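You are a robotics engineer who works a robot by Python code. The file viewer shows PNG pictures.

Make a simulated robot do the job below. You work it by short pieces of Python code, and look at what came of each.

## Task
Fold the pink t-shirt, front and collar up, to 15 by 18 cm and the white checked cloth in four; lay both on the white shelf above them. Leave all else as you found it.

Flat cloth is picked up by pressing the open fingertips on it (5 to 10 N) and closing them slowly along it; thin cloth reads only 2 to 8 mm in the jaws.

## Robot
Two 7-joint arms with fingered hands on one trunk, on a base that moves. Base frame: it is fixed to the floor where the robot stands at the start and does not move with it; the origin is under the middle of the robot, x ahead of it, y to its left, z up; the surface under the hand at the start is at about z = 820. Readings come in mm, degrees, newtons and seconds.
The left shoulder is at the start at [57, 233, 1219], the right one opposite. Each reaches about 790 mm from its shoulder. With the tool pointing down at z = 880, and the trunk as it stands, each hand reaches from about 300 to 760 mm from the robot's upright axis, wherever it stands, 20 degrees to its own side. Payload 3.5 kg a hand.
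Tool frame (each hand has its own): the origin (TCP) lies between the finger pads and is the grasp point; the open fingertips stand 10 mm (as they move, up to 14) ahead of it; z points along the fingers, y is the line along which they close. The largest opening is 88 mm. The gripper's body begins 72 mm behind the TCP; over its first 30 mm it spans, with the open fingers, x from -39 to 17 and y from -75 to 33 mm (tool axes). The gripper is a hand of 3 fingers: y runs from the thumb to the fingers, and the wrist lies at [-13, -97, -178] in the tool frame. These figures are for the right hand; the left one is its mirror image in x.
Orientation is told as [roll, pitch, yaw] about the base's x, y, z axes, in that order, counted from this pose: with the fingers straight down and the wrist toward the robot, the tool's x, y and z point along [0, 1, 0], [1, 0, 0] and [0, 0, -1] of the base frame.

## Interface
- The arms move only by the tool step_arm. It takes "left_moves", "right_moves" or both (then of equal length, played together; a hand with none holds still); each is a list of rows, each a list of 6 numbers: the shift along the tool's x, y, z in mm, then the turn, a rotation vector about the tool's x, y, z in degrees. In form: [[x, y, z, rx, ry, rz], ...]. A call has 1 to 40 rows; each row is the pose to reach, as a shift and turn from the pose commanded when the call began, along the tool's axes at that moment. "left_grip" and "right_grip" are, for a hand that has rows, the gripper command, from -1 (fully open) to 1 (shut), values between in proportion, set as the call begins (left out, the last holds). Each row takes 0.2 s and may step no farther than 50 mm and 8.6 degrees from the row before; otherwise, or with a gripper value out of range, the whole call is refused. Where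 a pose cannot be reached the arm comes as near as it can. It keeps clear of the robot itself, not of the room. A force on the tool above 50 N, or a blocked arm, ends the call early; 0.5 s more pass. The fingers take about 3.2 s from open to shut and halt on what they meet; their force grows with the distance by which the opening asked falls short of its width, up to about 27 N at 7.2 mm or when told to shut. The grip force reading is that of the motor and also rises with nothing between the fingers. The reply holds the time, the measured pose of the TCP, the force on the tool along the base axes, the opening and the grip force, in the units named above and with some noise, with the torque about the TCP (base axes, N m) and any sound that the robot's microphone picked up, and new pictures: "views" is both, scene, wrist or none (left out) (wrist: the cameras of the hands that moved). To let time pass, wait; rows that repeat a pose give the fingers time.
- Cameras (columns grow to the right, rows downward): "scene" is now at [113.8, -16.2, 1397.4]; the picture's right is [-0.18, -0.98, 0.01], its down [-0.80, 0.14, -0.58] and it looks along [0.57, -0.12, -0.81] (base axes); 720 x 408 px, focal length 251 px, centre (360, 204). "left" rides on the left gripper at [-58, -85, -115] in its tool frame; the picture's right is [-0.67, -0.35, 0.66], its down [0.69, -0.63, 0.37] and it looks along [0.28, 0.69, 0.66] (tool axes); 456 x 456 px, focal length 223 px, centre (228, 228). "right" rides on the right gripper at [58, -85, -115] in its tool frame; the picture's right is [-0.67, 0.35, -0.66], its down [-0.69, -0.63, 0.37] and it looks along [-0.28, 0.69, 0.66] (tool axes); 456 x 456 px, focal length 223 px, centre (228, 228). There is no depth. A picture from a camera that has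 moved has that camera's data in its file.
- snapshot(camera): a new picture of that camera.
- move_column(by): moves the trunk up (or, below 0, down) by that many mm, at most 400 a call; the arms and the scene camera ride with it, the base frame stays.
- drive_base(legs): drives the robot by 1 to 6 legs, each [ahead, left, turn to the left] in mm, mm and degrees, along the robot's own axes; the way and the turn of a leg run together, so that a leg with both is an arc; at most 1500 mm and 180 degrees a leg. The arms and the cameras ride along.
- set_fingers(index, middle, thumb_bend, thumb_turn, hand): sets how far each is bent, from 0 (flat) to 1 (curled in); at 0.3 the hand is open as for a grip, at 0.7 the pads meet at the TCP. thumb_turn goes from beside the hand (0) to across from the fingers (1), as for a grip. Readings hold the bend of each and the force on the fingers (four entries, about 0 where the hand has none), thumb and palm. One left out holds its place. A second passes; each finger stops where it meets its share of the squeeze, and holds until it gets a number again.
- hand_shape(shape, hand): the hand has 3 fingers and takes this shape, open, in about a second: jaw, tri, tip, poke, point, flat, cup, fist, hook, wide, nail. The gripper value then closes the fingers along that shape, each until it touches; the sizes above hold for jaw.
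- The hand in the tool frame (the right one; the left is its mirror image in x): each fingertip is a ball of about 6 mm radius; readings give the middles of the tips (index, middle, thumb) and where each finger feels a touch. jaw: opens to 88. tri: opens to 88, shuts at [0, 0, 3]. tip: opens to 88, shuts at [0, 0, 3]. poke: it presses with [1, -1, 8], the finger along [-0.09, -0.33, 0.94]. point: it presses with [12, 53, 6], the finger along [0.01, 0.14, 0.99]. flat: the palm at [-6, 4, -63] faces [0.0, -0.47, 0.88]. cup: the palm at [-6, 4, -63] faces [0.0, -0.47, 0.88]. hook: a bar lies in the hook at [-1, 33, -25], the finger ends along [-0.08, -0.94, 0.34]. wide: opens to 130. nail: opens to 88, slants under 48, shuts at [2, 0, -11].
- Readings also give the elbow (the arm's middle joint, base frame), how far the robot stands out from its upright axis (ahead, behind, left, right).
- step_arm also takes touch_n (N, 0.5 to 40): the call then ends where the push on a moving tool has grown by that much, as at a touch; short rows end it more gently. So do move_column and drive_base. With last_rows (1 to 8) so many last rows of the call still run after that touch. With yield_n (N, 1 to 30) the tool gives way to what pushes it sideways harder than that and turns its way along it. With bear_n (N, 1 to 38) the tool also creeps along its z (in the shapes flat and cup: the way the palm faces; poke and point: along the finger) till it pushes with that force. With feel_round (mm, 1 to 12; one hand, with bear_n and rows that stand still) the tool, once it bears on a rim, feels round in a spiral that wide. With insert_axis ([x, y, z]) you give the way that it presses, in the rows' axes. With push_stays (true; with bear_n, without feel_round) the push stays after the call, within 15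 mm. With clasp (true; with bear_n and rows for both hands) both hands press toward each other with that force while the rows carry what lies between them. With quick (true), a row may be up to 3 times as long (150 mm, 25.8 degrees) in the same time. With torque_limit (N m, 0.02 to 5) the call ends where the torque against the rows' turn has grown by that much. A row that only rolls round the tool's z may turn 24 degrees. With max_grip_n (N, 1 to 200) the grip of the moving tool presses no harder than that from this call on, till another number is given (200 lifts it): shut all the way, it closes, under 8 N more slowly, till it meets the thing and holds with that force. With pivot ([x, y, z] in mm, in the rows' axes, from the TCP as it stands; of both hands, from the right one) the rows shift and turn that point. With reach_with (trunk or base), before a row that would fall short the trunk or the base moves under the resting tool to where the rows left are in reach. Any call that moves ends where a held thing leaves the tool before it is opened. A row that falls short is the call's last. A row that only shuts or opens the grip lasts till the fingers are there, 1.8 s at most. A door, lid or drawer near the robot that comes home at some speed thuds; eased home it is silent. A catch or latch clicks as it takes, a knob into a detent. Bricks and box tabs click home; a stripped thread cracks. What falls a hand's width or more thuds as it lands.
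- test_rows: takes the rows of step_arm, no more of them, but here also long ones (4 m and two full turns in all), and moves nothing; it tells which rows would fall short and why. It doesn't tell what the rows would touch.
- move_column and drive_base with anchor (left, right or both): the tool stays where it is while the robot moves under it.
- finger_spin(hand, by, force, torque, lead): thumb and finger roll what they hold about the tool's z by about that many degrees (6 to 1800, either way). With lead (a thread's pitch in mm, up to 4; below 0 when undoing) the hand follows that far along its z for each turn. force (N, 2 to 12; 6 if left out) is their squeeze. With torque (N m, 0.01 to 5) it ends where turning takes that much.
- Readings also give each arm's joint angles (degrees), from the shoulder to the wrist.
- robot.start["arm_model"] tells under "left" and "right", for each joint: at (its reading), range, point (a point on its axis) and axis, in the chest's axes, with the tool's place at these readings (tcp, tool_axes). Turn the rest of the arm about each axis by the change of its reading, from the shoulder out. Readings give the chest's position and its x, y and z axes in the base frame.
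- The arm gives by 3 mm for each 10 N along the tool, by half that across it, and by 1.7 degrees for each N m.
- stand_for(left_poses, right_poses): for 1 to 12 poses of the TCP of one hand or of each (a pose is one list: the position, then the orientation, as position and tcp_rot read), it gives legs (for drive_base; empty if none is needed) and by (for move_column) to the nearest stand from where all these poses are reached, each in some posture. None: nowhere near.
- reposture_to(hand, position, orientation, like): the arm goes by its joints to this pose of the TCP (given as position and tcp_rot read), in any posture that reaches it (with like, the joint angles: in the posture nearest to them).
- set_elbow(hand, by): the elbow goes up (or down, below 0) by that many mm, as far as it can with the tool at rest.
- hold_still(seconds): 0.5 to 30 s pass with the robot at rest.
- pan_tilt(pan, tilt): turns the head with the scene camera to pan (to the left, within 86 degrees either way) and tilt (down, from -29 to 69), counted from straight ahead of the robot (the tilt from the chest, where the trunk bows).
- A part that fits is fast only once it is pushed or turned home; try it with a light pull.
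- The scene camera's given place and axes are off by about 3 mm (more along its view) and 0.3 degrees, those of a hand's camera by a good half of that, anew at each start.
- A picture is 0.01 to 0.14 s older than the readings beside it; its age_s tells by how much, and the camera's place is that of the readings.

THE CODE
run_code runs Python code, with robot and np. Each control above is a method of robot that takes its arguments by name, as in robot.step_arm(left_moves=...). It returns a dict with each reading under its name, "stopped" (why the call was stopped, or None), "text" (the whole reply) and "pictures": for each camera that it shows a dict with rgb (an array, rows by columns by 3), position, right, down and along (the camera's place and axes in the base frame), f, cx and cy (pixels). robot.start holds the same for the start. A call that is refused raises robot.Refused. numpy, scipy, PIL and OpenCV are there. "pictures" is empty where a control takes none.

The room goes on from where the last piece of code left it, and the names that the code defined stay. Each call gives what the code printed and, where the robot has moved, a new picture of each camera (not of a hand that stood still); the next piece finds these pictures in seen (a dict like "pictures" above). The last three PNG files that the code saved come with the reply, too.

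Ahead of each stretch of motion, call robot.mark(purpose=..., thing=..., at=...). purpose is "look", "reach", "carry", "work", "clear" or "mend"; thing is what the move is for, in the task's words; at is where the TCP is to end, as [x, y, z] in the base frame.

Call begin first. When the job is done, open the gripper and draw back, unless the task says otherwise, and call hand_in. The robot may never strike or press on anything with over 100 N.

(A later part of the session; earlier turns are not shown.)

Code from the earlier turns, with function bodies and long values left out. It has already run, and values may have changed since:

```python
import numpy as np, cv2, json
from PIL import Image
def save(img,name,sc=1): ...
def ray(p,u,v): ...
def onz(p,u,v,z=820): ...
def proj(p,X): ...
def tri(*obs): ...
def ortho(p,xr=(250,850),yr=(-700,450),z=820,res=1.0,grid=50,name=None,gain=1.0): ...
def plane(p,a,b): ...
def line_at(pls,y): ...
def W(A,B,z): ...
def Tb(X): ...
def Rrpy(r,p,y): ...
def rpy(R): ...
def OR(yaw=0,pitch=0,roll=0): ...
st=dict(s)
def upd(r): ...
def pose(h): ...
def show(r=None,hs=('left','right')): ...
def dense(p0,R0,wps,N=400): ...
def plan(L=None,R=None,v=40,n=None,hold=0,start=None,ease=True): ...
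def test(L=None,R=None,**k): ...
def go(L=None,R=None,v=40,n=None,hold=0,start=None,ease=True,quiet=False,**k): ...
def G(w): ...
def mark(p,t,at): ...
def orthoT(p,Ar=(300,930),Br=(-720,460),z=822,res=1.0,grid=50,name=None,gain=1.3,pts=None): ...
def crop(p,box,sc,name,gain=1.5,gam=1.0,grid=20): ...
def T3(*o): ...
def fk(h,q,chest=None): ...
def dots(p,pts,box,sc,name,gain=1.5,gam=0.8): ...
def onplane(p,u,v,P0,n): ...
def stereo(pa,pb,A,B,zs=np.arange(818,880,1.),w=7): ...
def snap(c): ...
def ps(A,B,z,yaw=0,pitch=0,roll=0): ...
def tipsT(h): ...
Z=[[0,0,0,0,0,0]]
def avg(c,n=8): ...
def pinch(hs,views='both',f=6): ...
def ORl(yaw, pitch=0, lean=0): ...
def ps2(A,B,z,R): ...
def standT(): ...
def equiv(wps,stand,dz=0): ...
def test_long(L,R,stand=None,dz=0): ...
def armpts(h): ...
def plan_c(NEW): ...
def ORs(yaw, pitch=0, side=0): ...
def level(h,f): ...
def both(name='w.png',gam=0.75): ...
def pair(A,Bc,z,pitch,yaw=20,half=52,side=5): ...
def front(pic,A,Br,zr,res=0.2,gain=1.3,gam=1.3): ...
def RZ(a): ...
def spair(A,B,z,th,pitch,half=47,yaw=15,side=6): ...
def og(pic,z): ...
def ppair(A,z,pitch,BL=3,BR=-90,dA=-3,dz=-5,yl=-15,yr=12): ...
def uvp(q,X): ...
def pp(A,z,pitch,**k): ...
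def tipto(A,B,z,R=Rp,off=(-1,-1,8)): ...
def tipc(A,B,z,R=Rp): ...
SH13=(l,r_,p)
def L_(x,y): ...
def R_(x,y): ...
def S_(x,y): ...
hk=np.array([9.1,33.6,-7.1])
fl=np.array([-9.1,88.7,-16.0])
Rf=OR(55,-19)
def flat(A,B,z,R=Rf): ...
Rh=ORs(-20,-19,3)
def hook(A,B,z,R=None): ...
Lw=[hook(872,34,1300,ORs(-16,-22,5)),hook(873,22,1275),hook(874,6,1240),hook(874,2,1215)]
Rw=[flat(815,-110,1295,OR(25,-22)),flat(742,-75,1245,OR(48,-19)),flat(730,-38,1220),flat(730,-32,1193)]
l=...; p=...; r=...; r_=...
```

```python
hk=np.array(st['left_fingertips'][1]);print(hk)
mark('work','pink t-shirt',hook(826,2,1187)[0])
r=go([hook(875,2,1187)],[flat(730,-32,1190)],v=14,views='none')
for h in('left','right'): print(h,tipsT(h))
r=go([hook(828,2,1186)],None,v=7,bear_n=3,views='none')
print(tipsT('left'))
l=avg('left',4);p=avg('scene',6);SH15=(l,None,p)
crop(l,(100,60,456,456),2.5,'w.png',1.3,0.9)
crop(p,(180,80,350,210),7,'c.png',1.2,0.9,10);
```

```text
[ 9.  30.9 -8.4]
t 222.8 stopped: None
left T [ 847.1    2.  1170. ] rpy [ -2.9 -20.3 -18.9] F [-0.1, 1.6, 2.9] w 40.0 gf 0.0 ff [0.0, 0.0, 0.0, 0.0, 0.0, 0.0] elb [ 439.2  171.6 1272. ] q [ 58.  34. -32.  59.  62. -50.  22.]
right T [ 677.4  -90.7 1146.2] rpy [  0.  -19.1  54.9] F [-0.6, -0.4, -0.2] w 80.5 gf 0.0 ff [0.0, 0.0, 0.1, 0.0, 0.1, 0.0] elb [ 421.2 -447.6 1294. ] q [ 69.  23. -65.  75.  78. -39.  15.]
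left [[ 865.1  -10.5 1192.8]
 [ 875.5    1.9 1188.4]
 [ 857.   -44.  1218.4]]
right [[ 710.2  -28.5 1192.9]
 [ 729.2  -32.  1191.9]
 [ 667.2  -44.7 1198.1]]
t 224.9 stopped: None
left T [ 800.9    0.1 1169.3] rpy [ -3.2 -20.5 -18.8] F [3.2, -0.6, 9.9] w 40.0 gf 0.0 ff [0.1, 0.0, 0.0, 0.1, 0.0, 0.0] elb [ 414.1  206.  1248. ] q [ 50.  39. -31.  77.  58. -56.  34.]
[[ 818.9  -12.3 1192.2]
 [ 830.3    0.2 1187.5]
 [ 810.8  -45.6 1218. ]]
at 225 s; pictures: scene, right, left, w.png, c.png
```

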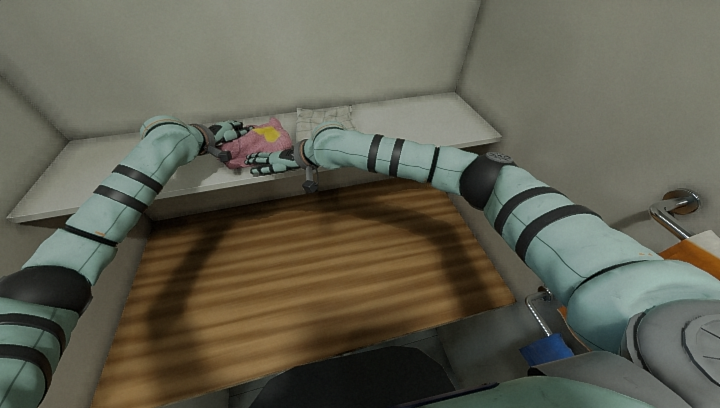

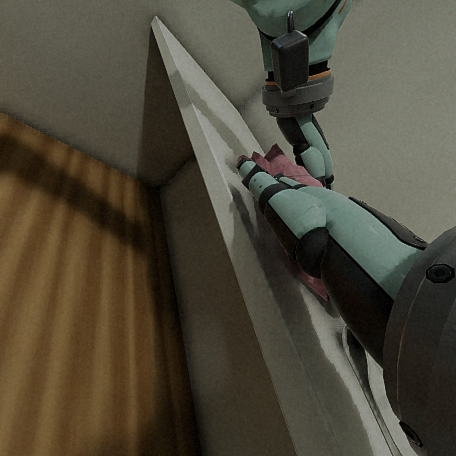

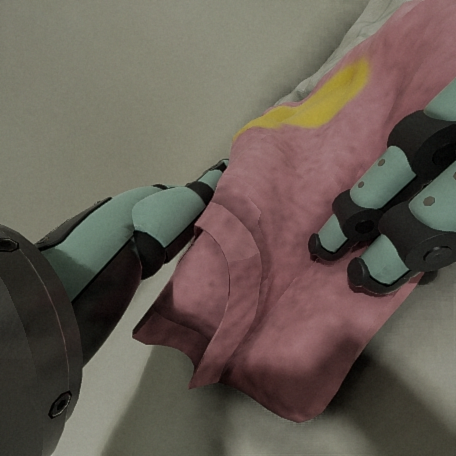

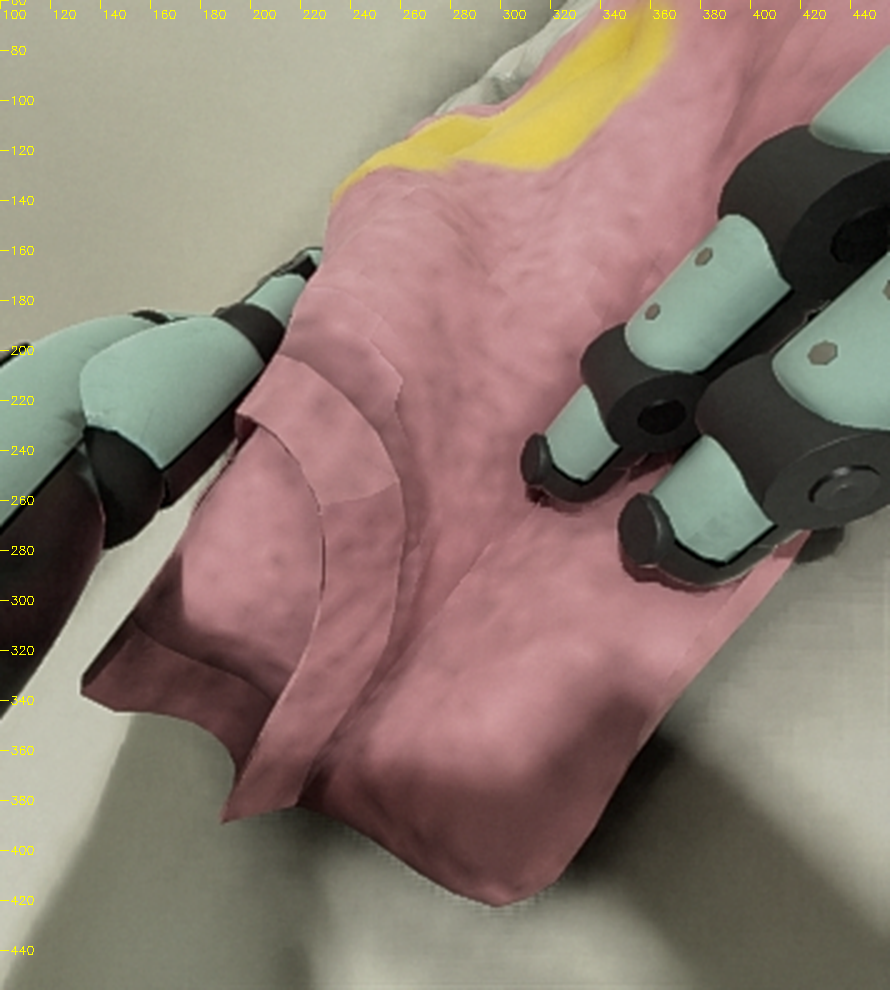

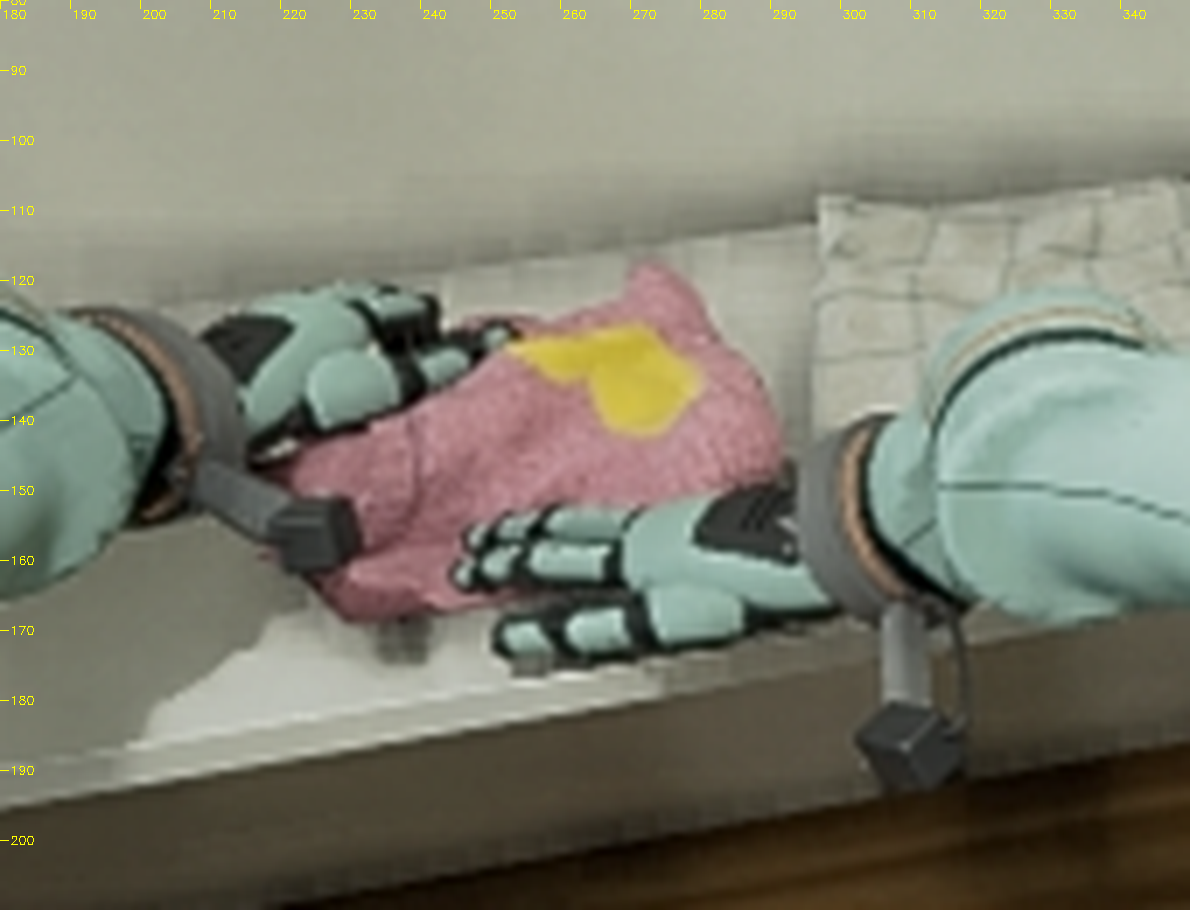

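```python
mark('clear','pink t-shirt',hook(868,20,1275)[0])
w=[hook(833,1,1195),hook(852,-2,1218),hook(868,0,1245),hook(868,20,1278,ORs(-20,-12,3))]
r=go(w,None,v=16,views='none')
l=avg('left',4);r_=avg('right',4);p=avg('scene',6);SH16=(l,r_,p)
crop(l,(200,130,456,456),3.2,'w.png',1.3,0.9)
crop(p,(190,90,320,190),9,'c.png',1.2,0.9,10);
a=[orthoT(q,(660,940),(-180,90),z=1200,res=0.4,gain=1.3,grid=20) for q in(l,p)]
Image.fromarray(np.hstack(a)).save('o.png')
```

```text
t 227.0 stopped: None
left T [ 839.6   21.  1257.8] rpy [ -3.2 -12.4 -19.5] F [-0.2, 0.7, -0.4] w 40.0 gf 0.0 ff [0.0, 0.0, 0.0, 0.0, 0.0, 0.0] elb [ 456.2  172.6 1330. ] q [ 68.  38. -30.  56.  77. -71.  24.]
at 227 s; pictures: scene, left, w.png, c.png, o.png
```

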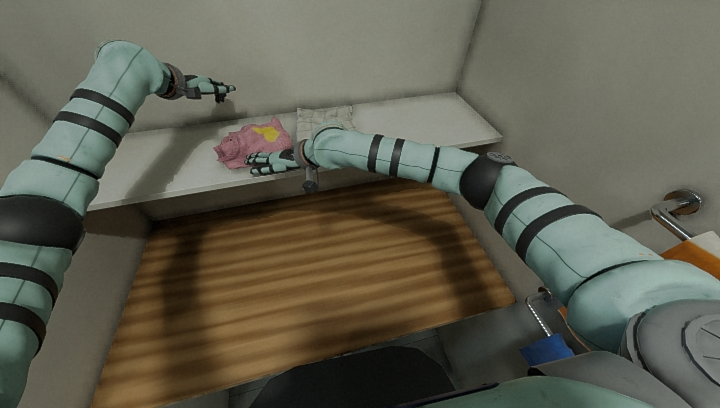

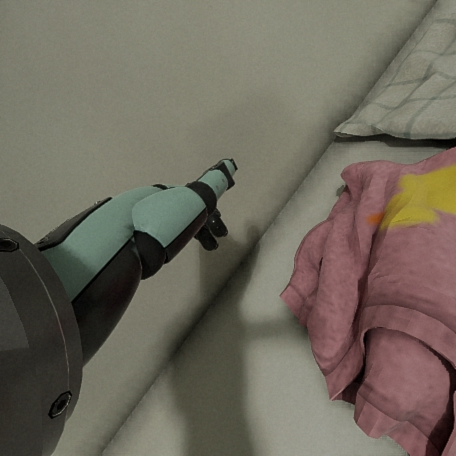

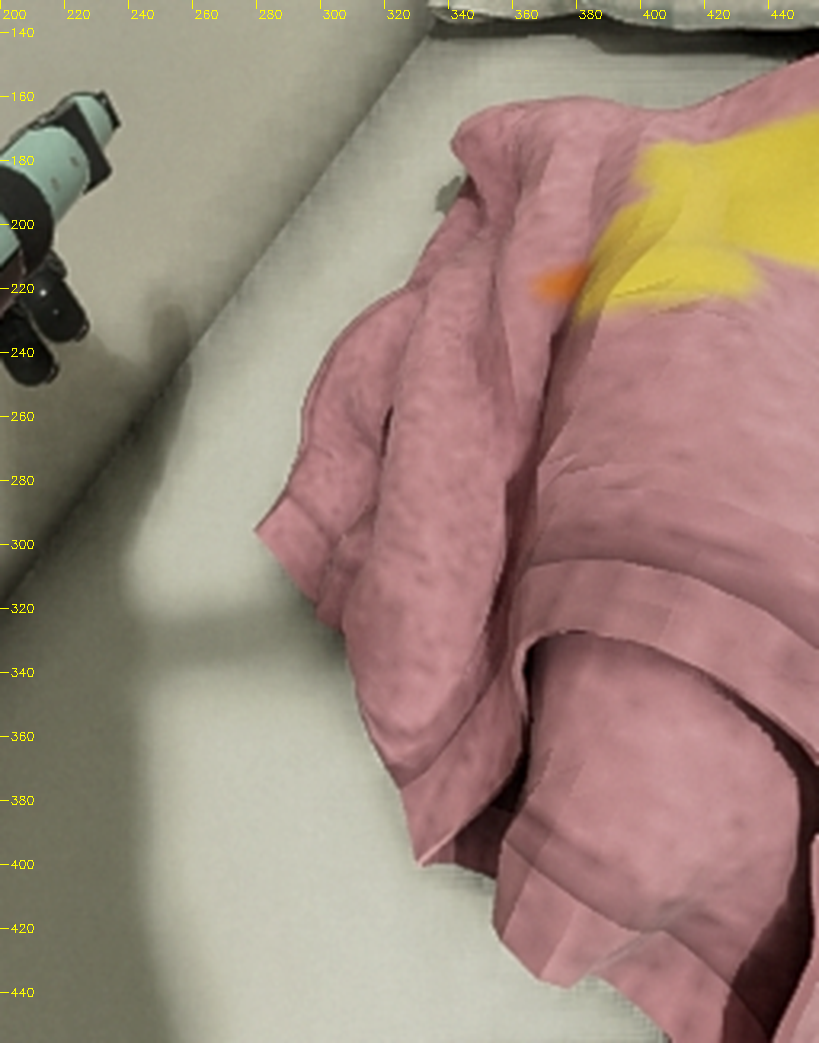

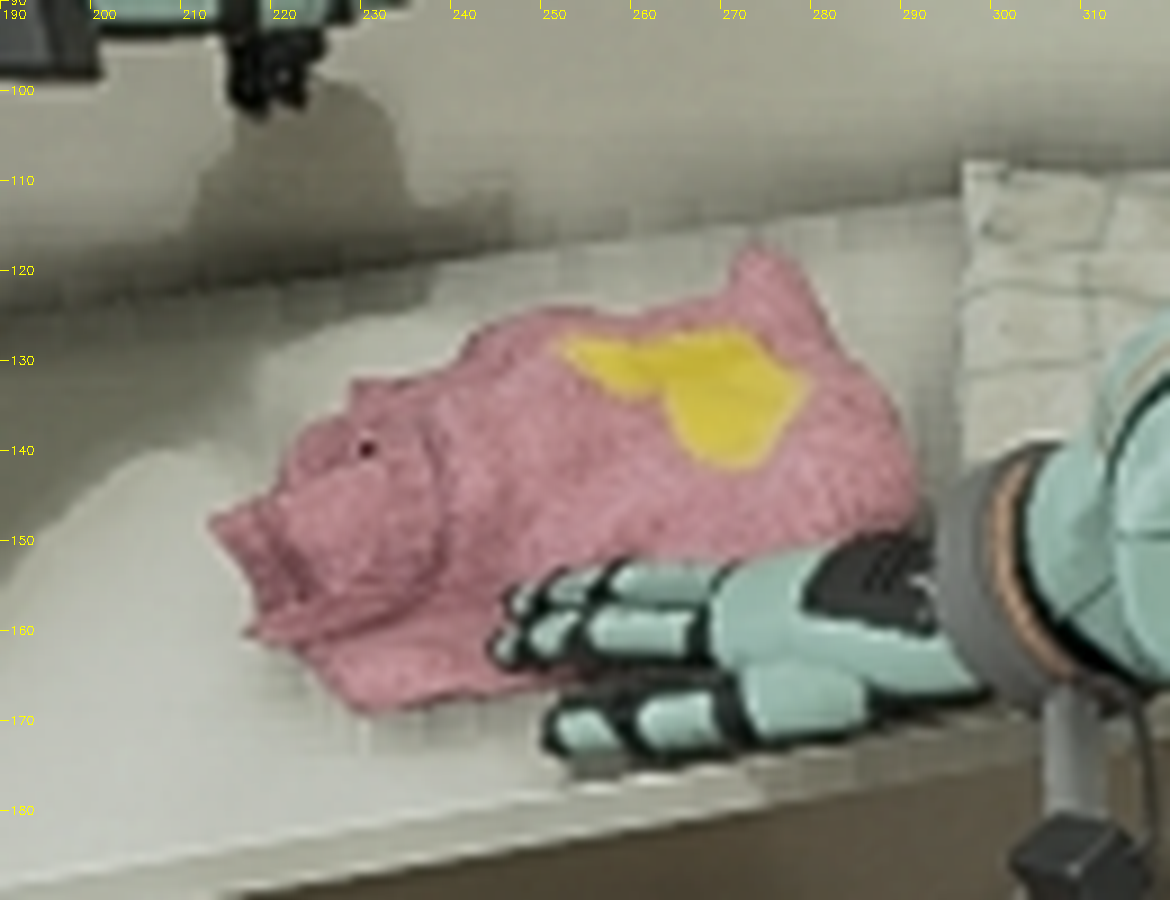

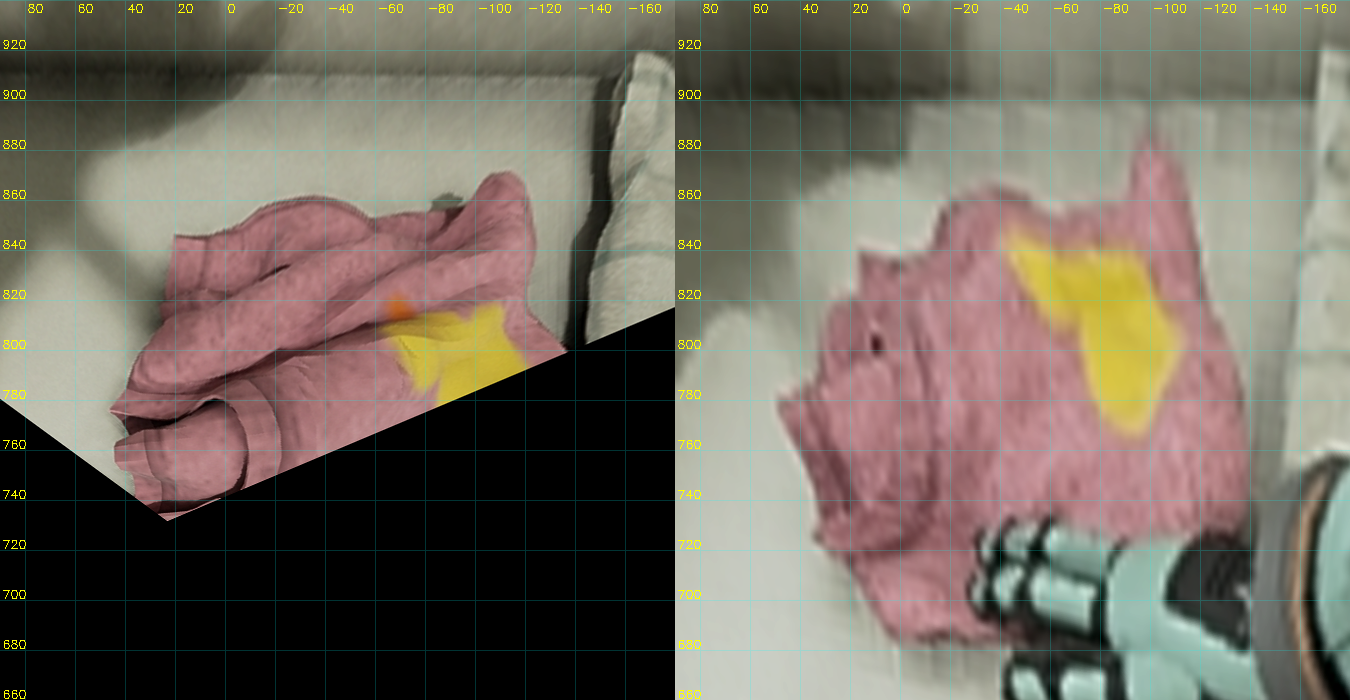

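```python
mark('clear','pink t-shirt',W(660,-150,1260))
Rw=[flat(728,-36,1222),flat(725,-80,1270,OR(38,-15)),(W(660,-150,1265),OR(18,-12))]
r=test(None,Rw,v=26)
if 'every row' in r['text']:
    r=go(None,Rw,v=26,views='none')
    l=avg('left',4);r_=avg('right',6);p=avg('scene',8);SH17=(l,r_,p)
    Image.fromarray(np.hstack([crop(l,(236,130,456,456),3,None,1.3,0.9),crop(r_,(0,60,326,386),3,None,1.3,0.9)])).save('w.png')
    crop(p,(190,90,320,190),9,'c.png',1.2,0.9,10);
    a=[orthoT(q,(660,940),(-180,90),z=1195,res=0.45,gain=1.3,grid=20) for q in(l,r_,p)]
    Image.fromarray(np.hstack(a)).save('o.png')
```

```text
every row is in reach
right fingertips at the last pose, as now bent (base frame): [[710.0, -201.0, 1302.0], [722.0, -217.0, 1300.0], [669.0, -184.0, 1313.0]]
t 229.4 stopped: None
right T [ 660.4 -150.2 1265.5] rpy [ -0.3 -12.1  18.2] F [-0.5, 0.3, -1.2] w 80.5 gf 0.3 ff [0.0, 0.0, 0.1, 0.0, 0.0, 0.1] elb [ 431.7 -468.5 1383. ] q [ 83.  32. -64.  95.  71. -84.  85.]
at 229 s; pictures: scene, right, w.png, c.png, o.png
```

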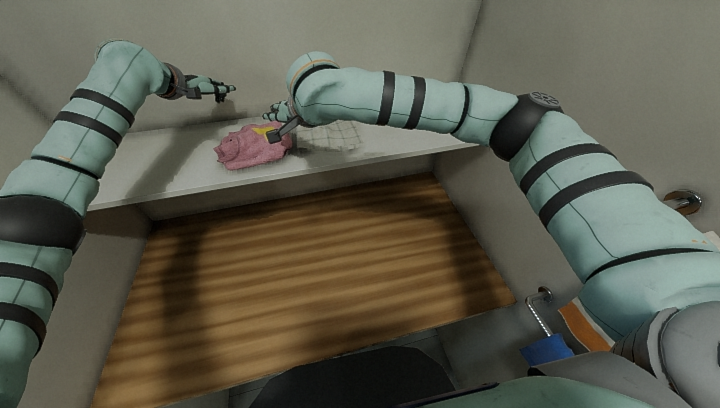

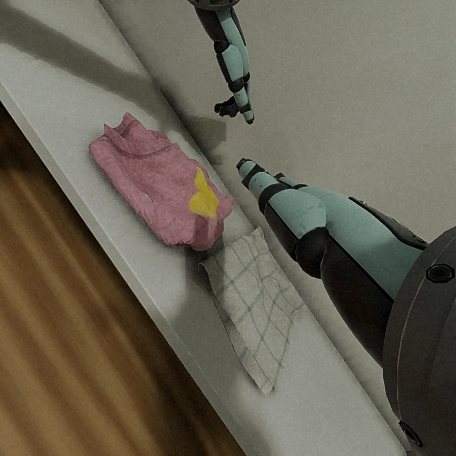

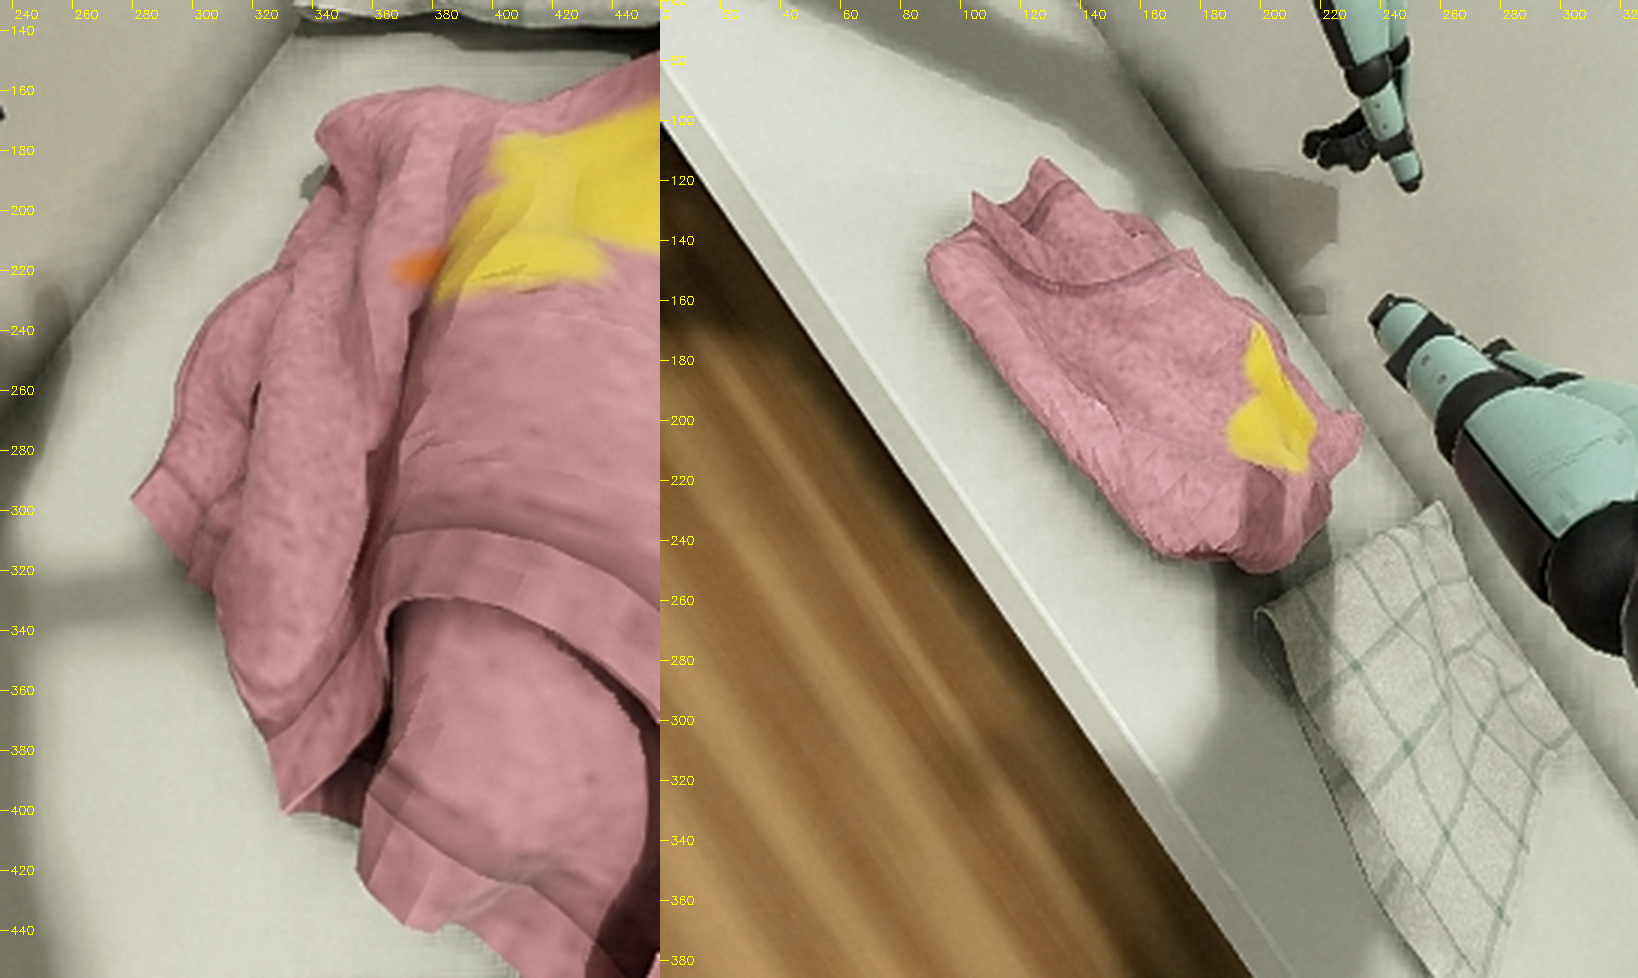

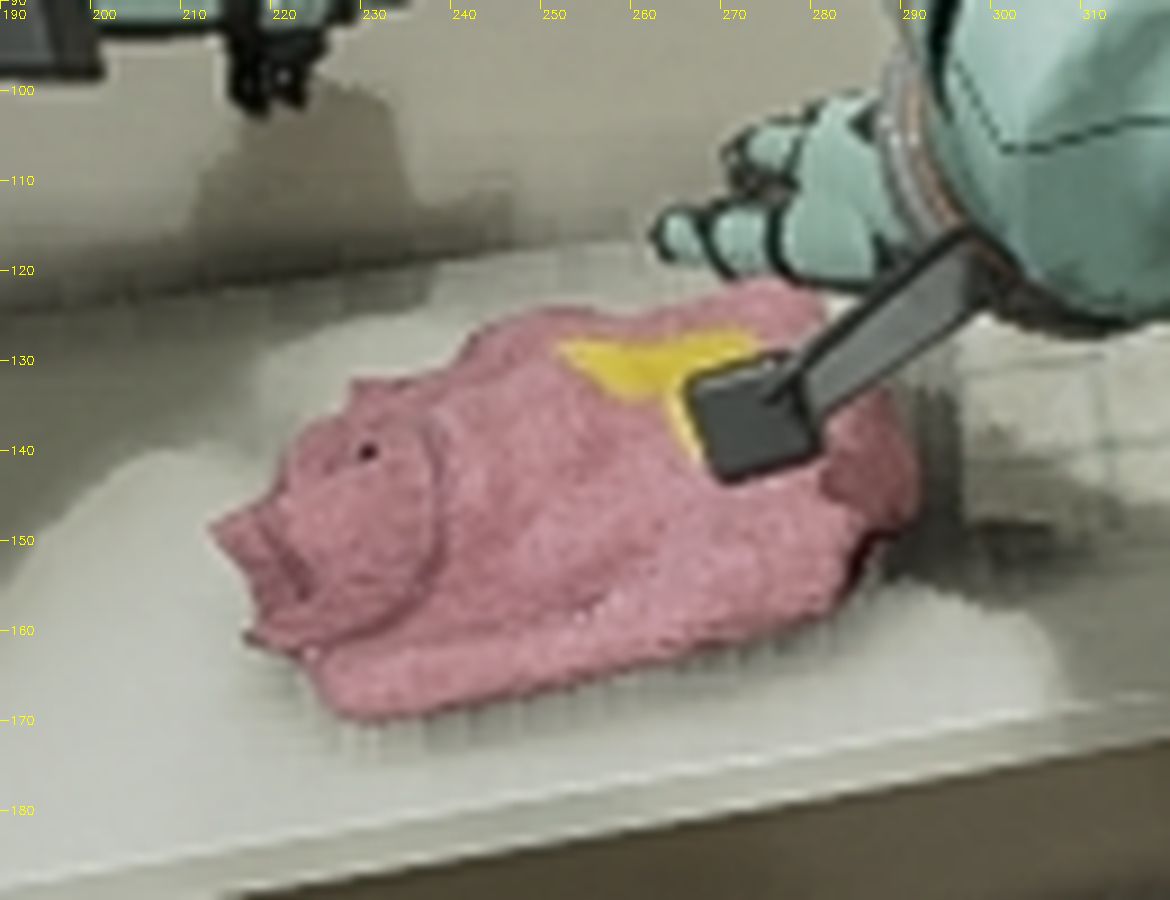

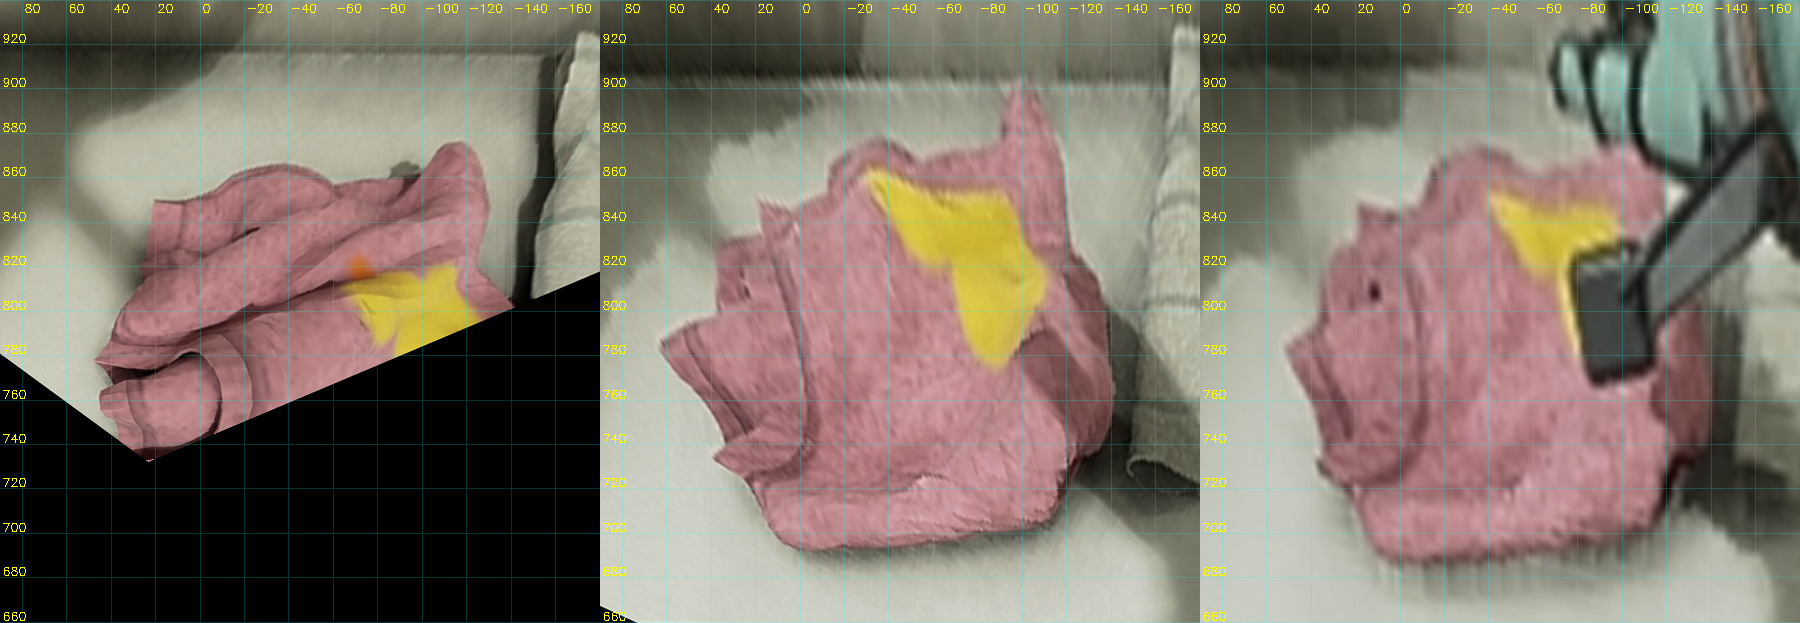

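```python
def L_(x,y): return (l,236+x/3,130+y/3)
def R_(x,y): return (r_,(x-660)/3,60+y/3)
def S_(x,y): return (p,190+x/9,90+y/9)
for nm,o in dict(corner=(L_(131,497),S_(352,381)),head=(L_(436,302),R_(1257,322),S_(556,343)),ringtop=(L_(400,535),R_(1190,252)),backneck=(L_(357,860),R_(1042,158),S_(208,528)),
  tipN=(R_(975,192),S_(246,638)),foldc=(L_(330,112),R_(1355,415)),tail=(R_(1230,432),S_(700,462))).items(): print(nm,*T3(*o))
poly=np.array([(695,5),(693,-10),(707,-108),(735,-120),(742,-138),(790,-138),(820,-118),(858,-112),(856,-60),(860,-35),(850,-5),(853,20),(822,24),(805,38),(785,50),(760,44),(728,35),(715,18)],np.float32)
rc=cv2.minAreaRect(poly);print(rc,cv2.contourArea(poly)/(rc[1][0]*rc[1][1]))
```

```text
corner [ 853.    20.5 1191.6] [0.0, 0.0]
head [ 792.5  -50.1 1229.8] [1.9, 0.8, 1.4]
ringtop [ 777.7  -10.7 1228.3] [5.0, 5.0]
backneck [ 759.2   41.9 1211.3] [2.5, 1.7, 1.0]
tipN [ 732.7   37.7 1194.9] [1.3, 1.3]
foldc [ 854.  -101.3 1215.9] [1.0, 1.0]
tail [ 796.1  -77.5 1184.8] [0.2, 0.2]
((780.1500244140625, -45.04999542236328), (162.63453674316406, 186.81759643554688), 8.130102157592773) 0.8112433095632177
at 229 s; pictures: none, as the robot has not moved
```

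```python
RL=RZ(7)@ORs(-17,-6,6);RR=RZ(7)@ORs(17,-6,-6)
gl=(W(711,-10,1190),RL);gr=(W(720,-96,1190),RR)
def qpair(A,z,pitch,BL=0,BR=-87,dA=0,dz=0,y=17): return (W(A,BL,z),ORs(-y,pitch,6)),(W(A+dA,BR,z+dz),ORs(y,pitch,-6))
chk=[(gl,gr),qpair(730,1300,-10),qpair(765,1390,-15),qpair(760,1450,-22),qpair(850,1320,-30),qpair(720,1200,-8)]
print(test_long([c[0] for c in chk],[c[1] for c in chk]))
mark('mend','pink t-shirt',W(700,-50,1245))
r=upd(robot.hand_shape(shape='jaw',hand='right'))
r=go([(W(780,22,1275),ORs(-15,-10,5)),(W(705,12,1270),RL)],[(W(675,-130,1265),OR(20,-9)),(W(700,-115,1262),RR)],v=30,right_grip=G(34),views='none')
r=upd(robot.hand_shape(shape='jaw',hand='left'))
r=go([(W(704,-9,1236),RL)],[(W(713,-96,1236),RR)],n=6,left_grip=G(34),right_grip=G(34),views='none')
for h in('left','right'): print(h,tipsT(h))
l=avg('left',4);r_=avg('right',4);p=avg('scene',6);SH18=(l,r_,p)
Image.fromarray(np.hstack([crop(l,(156,70,456,396),3,None,1.3,0.9),crop(r_,(0,70,300,396),3,None,1.3,0.9)])).save('w.png')
rows=[np.hstack([orthoT(q,(660,800),(-150,60),z=z,res=0.33,gain=1.3,grid=20) for q in(l,r_)]) for z in(1186,1196)]
Image.fromarray(np.vstack(rows)).save('o.png')
```

```text
right hand would fall short: row 5 (row 5: the arm is stretched; short by 7.0 mm and 0.0 degrees; another posture of the arm reaches the last pose; with reach_with the robot looks for a place from which the rows are in reach)
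t 232.0 stopped: None
left T [ 704.6   12.6 1270. ] rpy [-5.6 -7.8 -9.4] F [0.1, 1.2, -0.3] w 40.0 gf 0.1 ff [0.0, 0.1, 0.0, 0.0, 0.0, 0.0] elb [ 411.5  254.  1315. ] q [ 57.  53. -32. 101.  80. -94.  71.]
right T [ 699.3 -114.1 1262. ] rpy [ 6.  -7.7 23. ] F [-0.8, 0.2, -1.5] w 33.6 gf 0.1 ff [0.0, 0.1, 0.1, 0.0, 0.0, 0.0] elb [ 439.8 -425.3 1376. ] q [ 84.  24. -60.  75.  79. -74.  65.]
t 234.6 stopped: None
left T [ 703.8   -8.8 1236.3] rpy [-5.6 -7.8 -9.4] F [-2.0, 1.0, 0.8] w 30.6 gf 0.0 ff [0.0, 0.1, 0.0, 0.0, 0.0, 0.0] elb [ 412.8  243.1 1296. ] q [ 55.  49. -34. 101.  74. -92.  72.]
right T [ 713.1  -96.1 1236.2] rpy [ 6.  -7.6 23.5] F [0.6, -1.3, -0.8] w 34.0 gf 0.0 ff [0.0, 0.0, 0.0, 0.2, 0.1, 0.0] elb [ 441. -401. 1364.] q [ 84.  18. -61.  67.  76. -69.  61.]
left [[ 724.2  -17.6 1235.7]
 [ 728.3   -4.6 1234.8]
 [ 682.1   -6.3 1230.6]]
right [[ 731.5  -81.5 1237.4]
 [ 738.4  -95.1 1235.4]
 [ 691.9 -104.7 1231.7]]
at 235 s; pictures: scene, right, left, w.png, o.png
```

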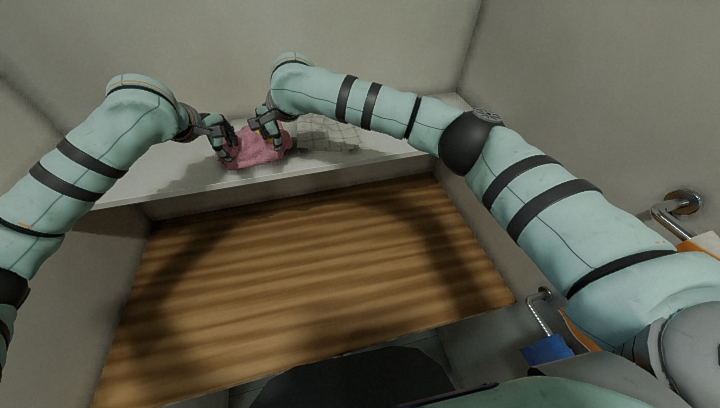

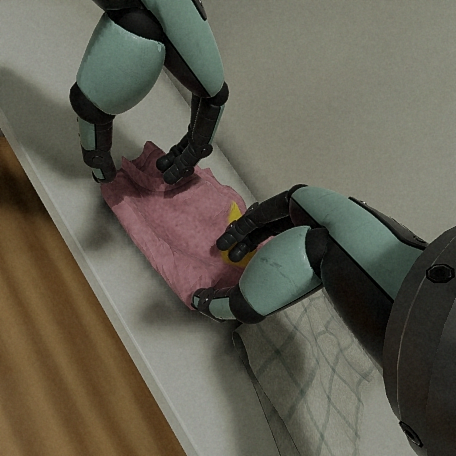

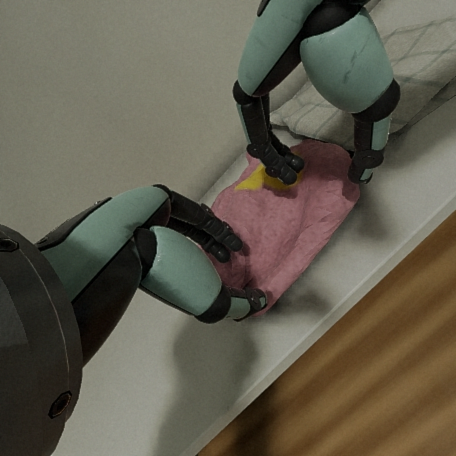

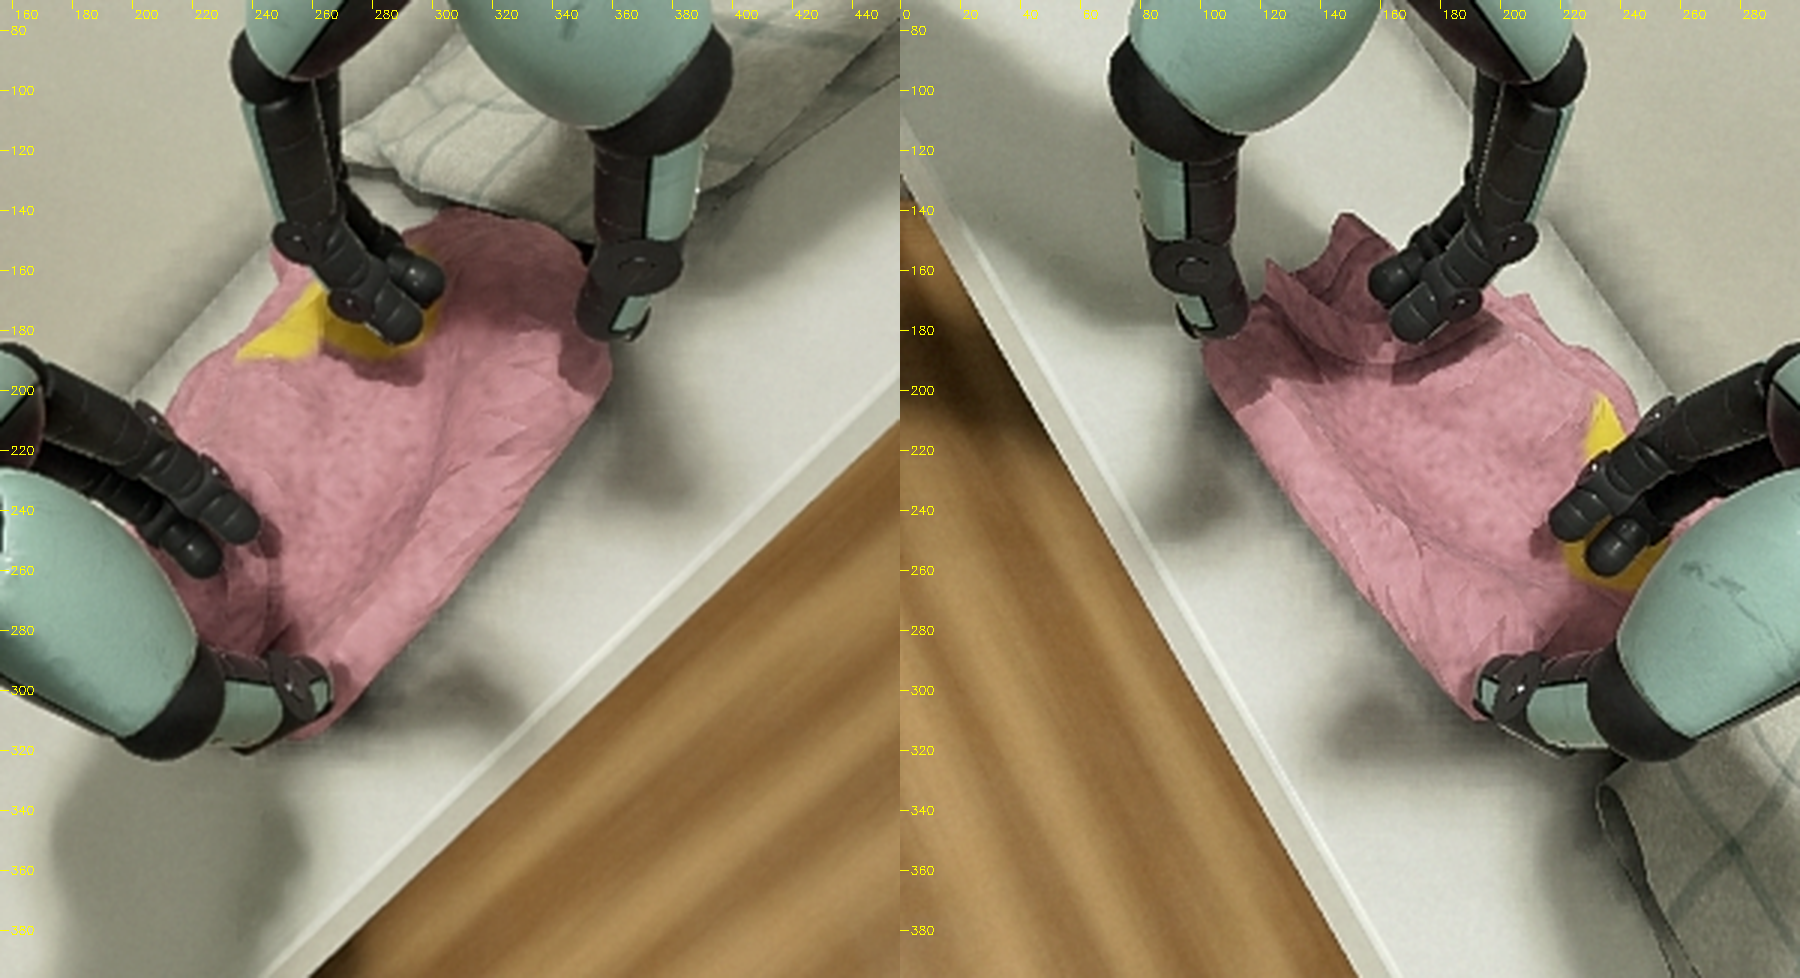

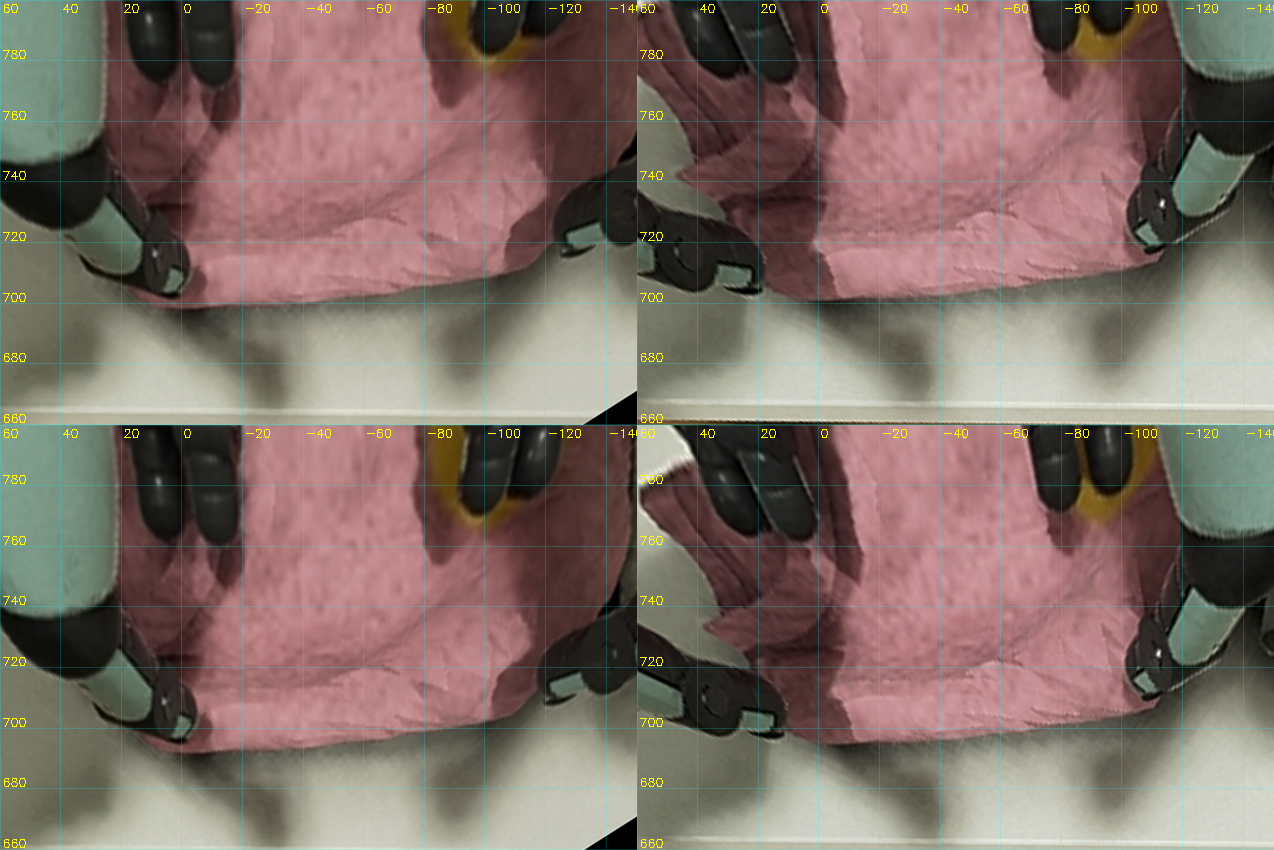

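```python
mark('reach','pink t-shirt',W(713,-50,1191))
r=go([(W(707,-10,1212),RL),(W(708,-10,1191),RL)],[(W(717,-92,1212),RR),(W(718,-91,1191),RR)],v=14,views='none')
for h in('left','right'): print(h,tipsT(h))
mark('work','pink t-shirt',W(713,-50,1190))
r=upd(robot.step_arm(left_moves=Z*2,right_moves=Z*2,bear_n=6,views='none'));show(r)
for h in('left','right'): print(h,tipsT(h))
r=upd(robot.step_arm(left_moves=Z*2,right_moves=Z*2,bear_n=6,left_grip=1,right_grip=1,views='none'));show(r)
for h in('left','right'): print(h,st[h+'_fingertips'],tipsT(h))
l=avg('left',4);r_=avg('right',4);p=avg('scene',6);SH19=(l,r_,p)
Image.fromarray(np.hstack([crop(l,(156,70,456,396),3,None,1.3,0.9),crop(r_,(0,70,300,396),3,None,1.3,0.9)])).save('w.png')
```

```text
t 236.0 stopped: None
left T [ 706.8   -9.8 1193. ] rpy [-6.  -7.6 -9.1] F [0.7, 0.6, 5.1] w 32.4 gf 0.1 ff [0.1, 0.0, 0.1, 0.0, 4.6, 0.0] elb [ 405.1  240.2 1272. ] q [ 50.  47. -36.  99.  68. -86.  70.]
right T [ 717.1  -91.6 1193.2] rpy [ 5.3 -7.8 23.2] F [-0.2, 0.5, 3.5] w 34.5 gf 0.0 ff [0.1, 0.1, 0.0, 0.1, 0.0, 0.0] elb [ 439.  -392.1 1345. ] q [ 81.  16. -65.  64.  71. -64.  60.]
left [[ 728.7  -18.9 1192.7]
 [ 730.9   -4.8 1191.8]
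 [ 684.5   -6.1 1187.2]]
right [[ 735.6  -77.1 1194.4]
 [ 742.4  -90.8 1192.6]
 [ 695.9 -100.1 1188.6]]
t 236.9 stopped: None
left T [ 707.4   -9.9 1192.9] rpy [-6.  -7.5 -9.1] F [0.7, 0.7, 5.0] w 33.8 gf 0.0 ff [0.1, 0.0, 0.0, 0.0, 4.4, 0.0] elb [ 406.1  240.3 1272. ] q [ 50.  47. -36.  99.  68. -86.  70.]
right T [ 717.1  -90.9 1193.1] rpy [ 5.2 -7.9 23.2] F [-0.7, 0.1, 5.9] w 34.5 gf 0.1 ff [0.0, 0.1, 0.0, 0.0, 0.6, 0.0] elb [ 439.  -392.1 1345. ] q [ 81.  16. -65.  64.  71. -64.  60.]
left [[ 729.3  -18.9 1192.6]
 [ 731.5   -4.8 1191.6]
 [ 685.1   -6.2 1187.2]]
right [[ 735.6  -76.4 1194.4]
 [ 742.4  -90.1 1192.6]
 [ 696.   -99.4 1188.5]]
t 239.3 stopped: None
left T [ 707.1  -10.9 1192.4] rpy [-6.1 -7.8 -9.2] F [0.6, -1.9, 5.6] w 0.0 gf 26.8 ff [0.0, 0.0, 0.1, 0.0, 0.0, 0.0] elb [ 405.1  240.2 1271. ] q [ 50.  47. -36.  99.  68. -86.  70.]
right T [ 717.   -90.5 1192.2] rpy [ 5.4 -7.8 23.2] F [-0.2, 2.9, 5.7] w 0.0 gf 27.6 ff [0.0, 0.0, 0.1, 0.1, 0.0, 0.0] elb [ 438.9 -391.2 1344. ] q [ 81.  16. -65.  64.  71. -64.  60.]
left [[-5.2, 2.7, 3.8], [11.7, 4.2, 3.8], [0.1, -9.4, 3.7]] [[ 709.3  -16.9 1189.6]
 [ 713.7   -0.6 1188. ]
 [ 698.4   -9.8 1187.5]]
right [[6.0, 3.8, 4.1], [-8.4, 8.7, 1.7], [-0.6, -7.9, 3.1]] [[ 718.3  -83.  1189.2]
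 [ 728.4  -94.5 1190.9]
 [ 710.3  -93.7 1188. ]]
at 239 s; pictures: scene, right, left, w.png
```

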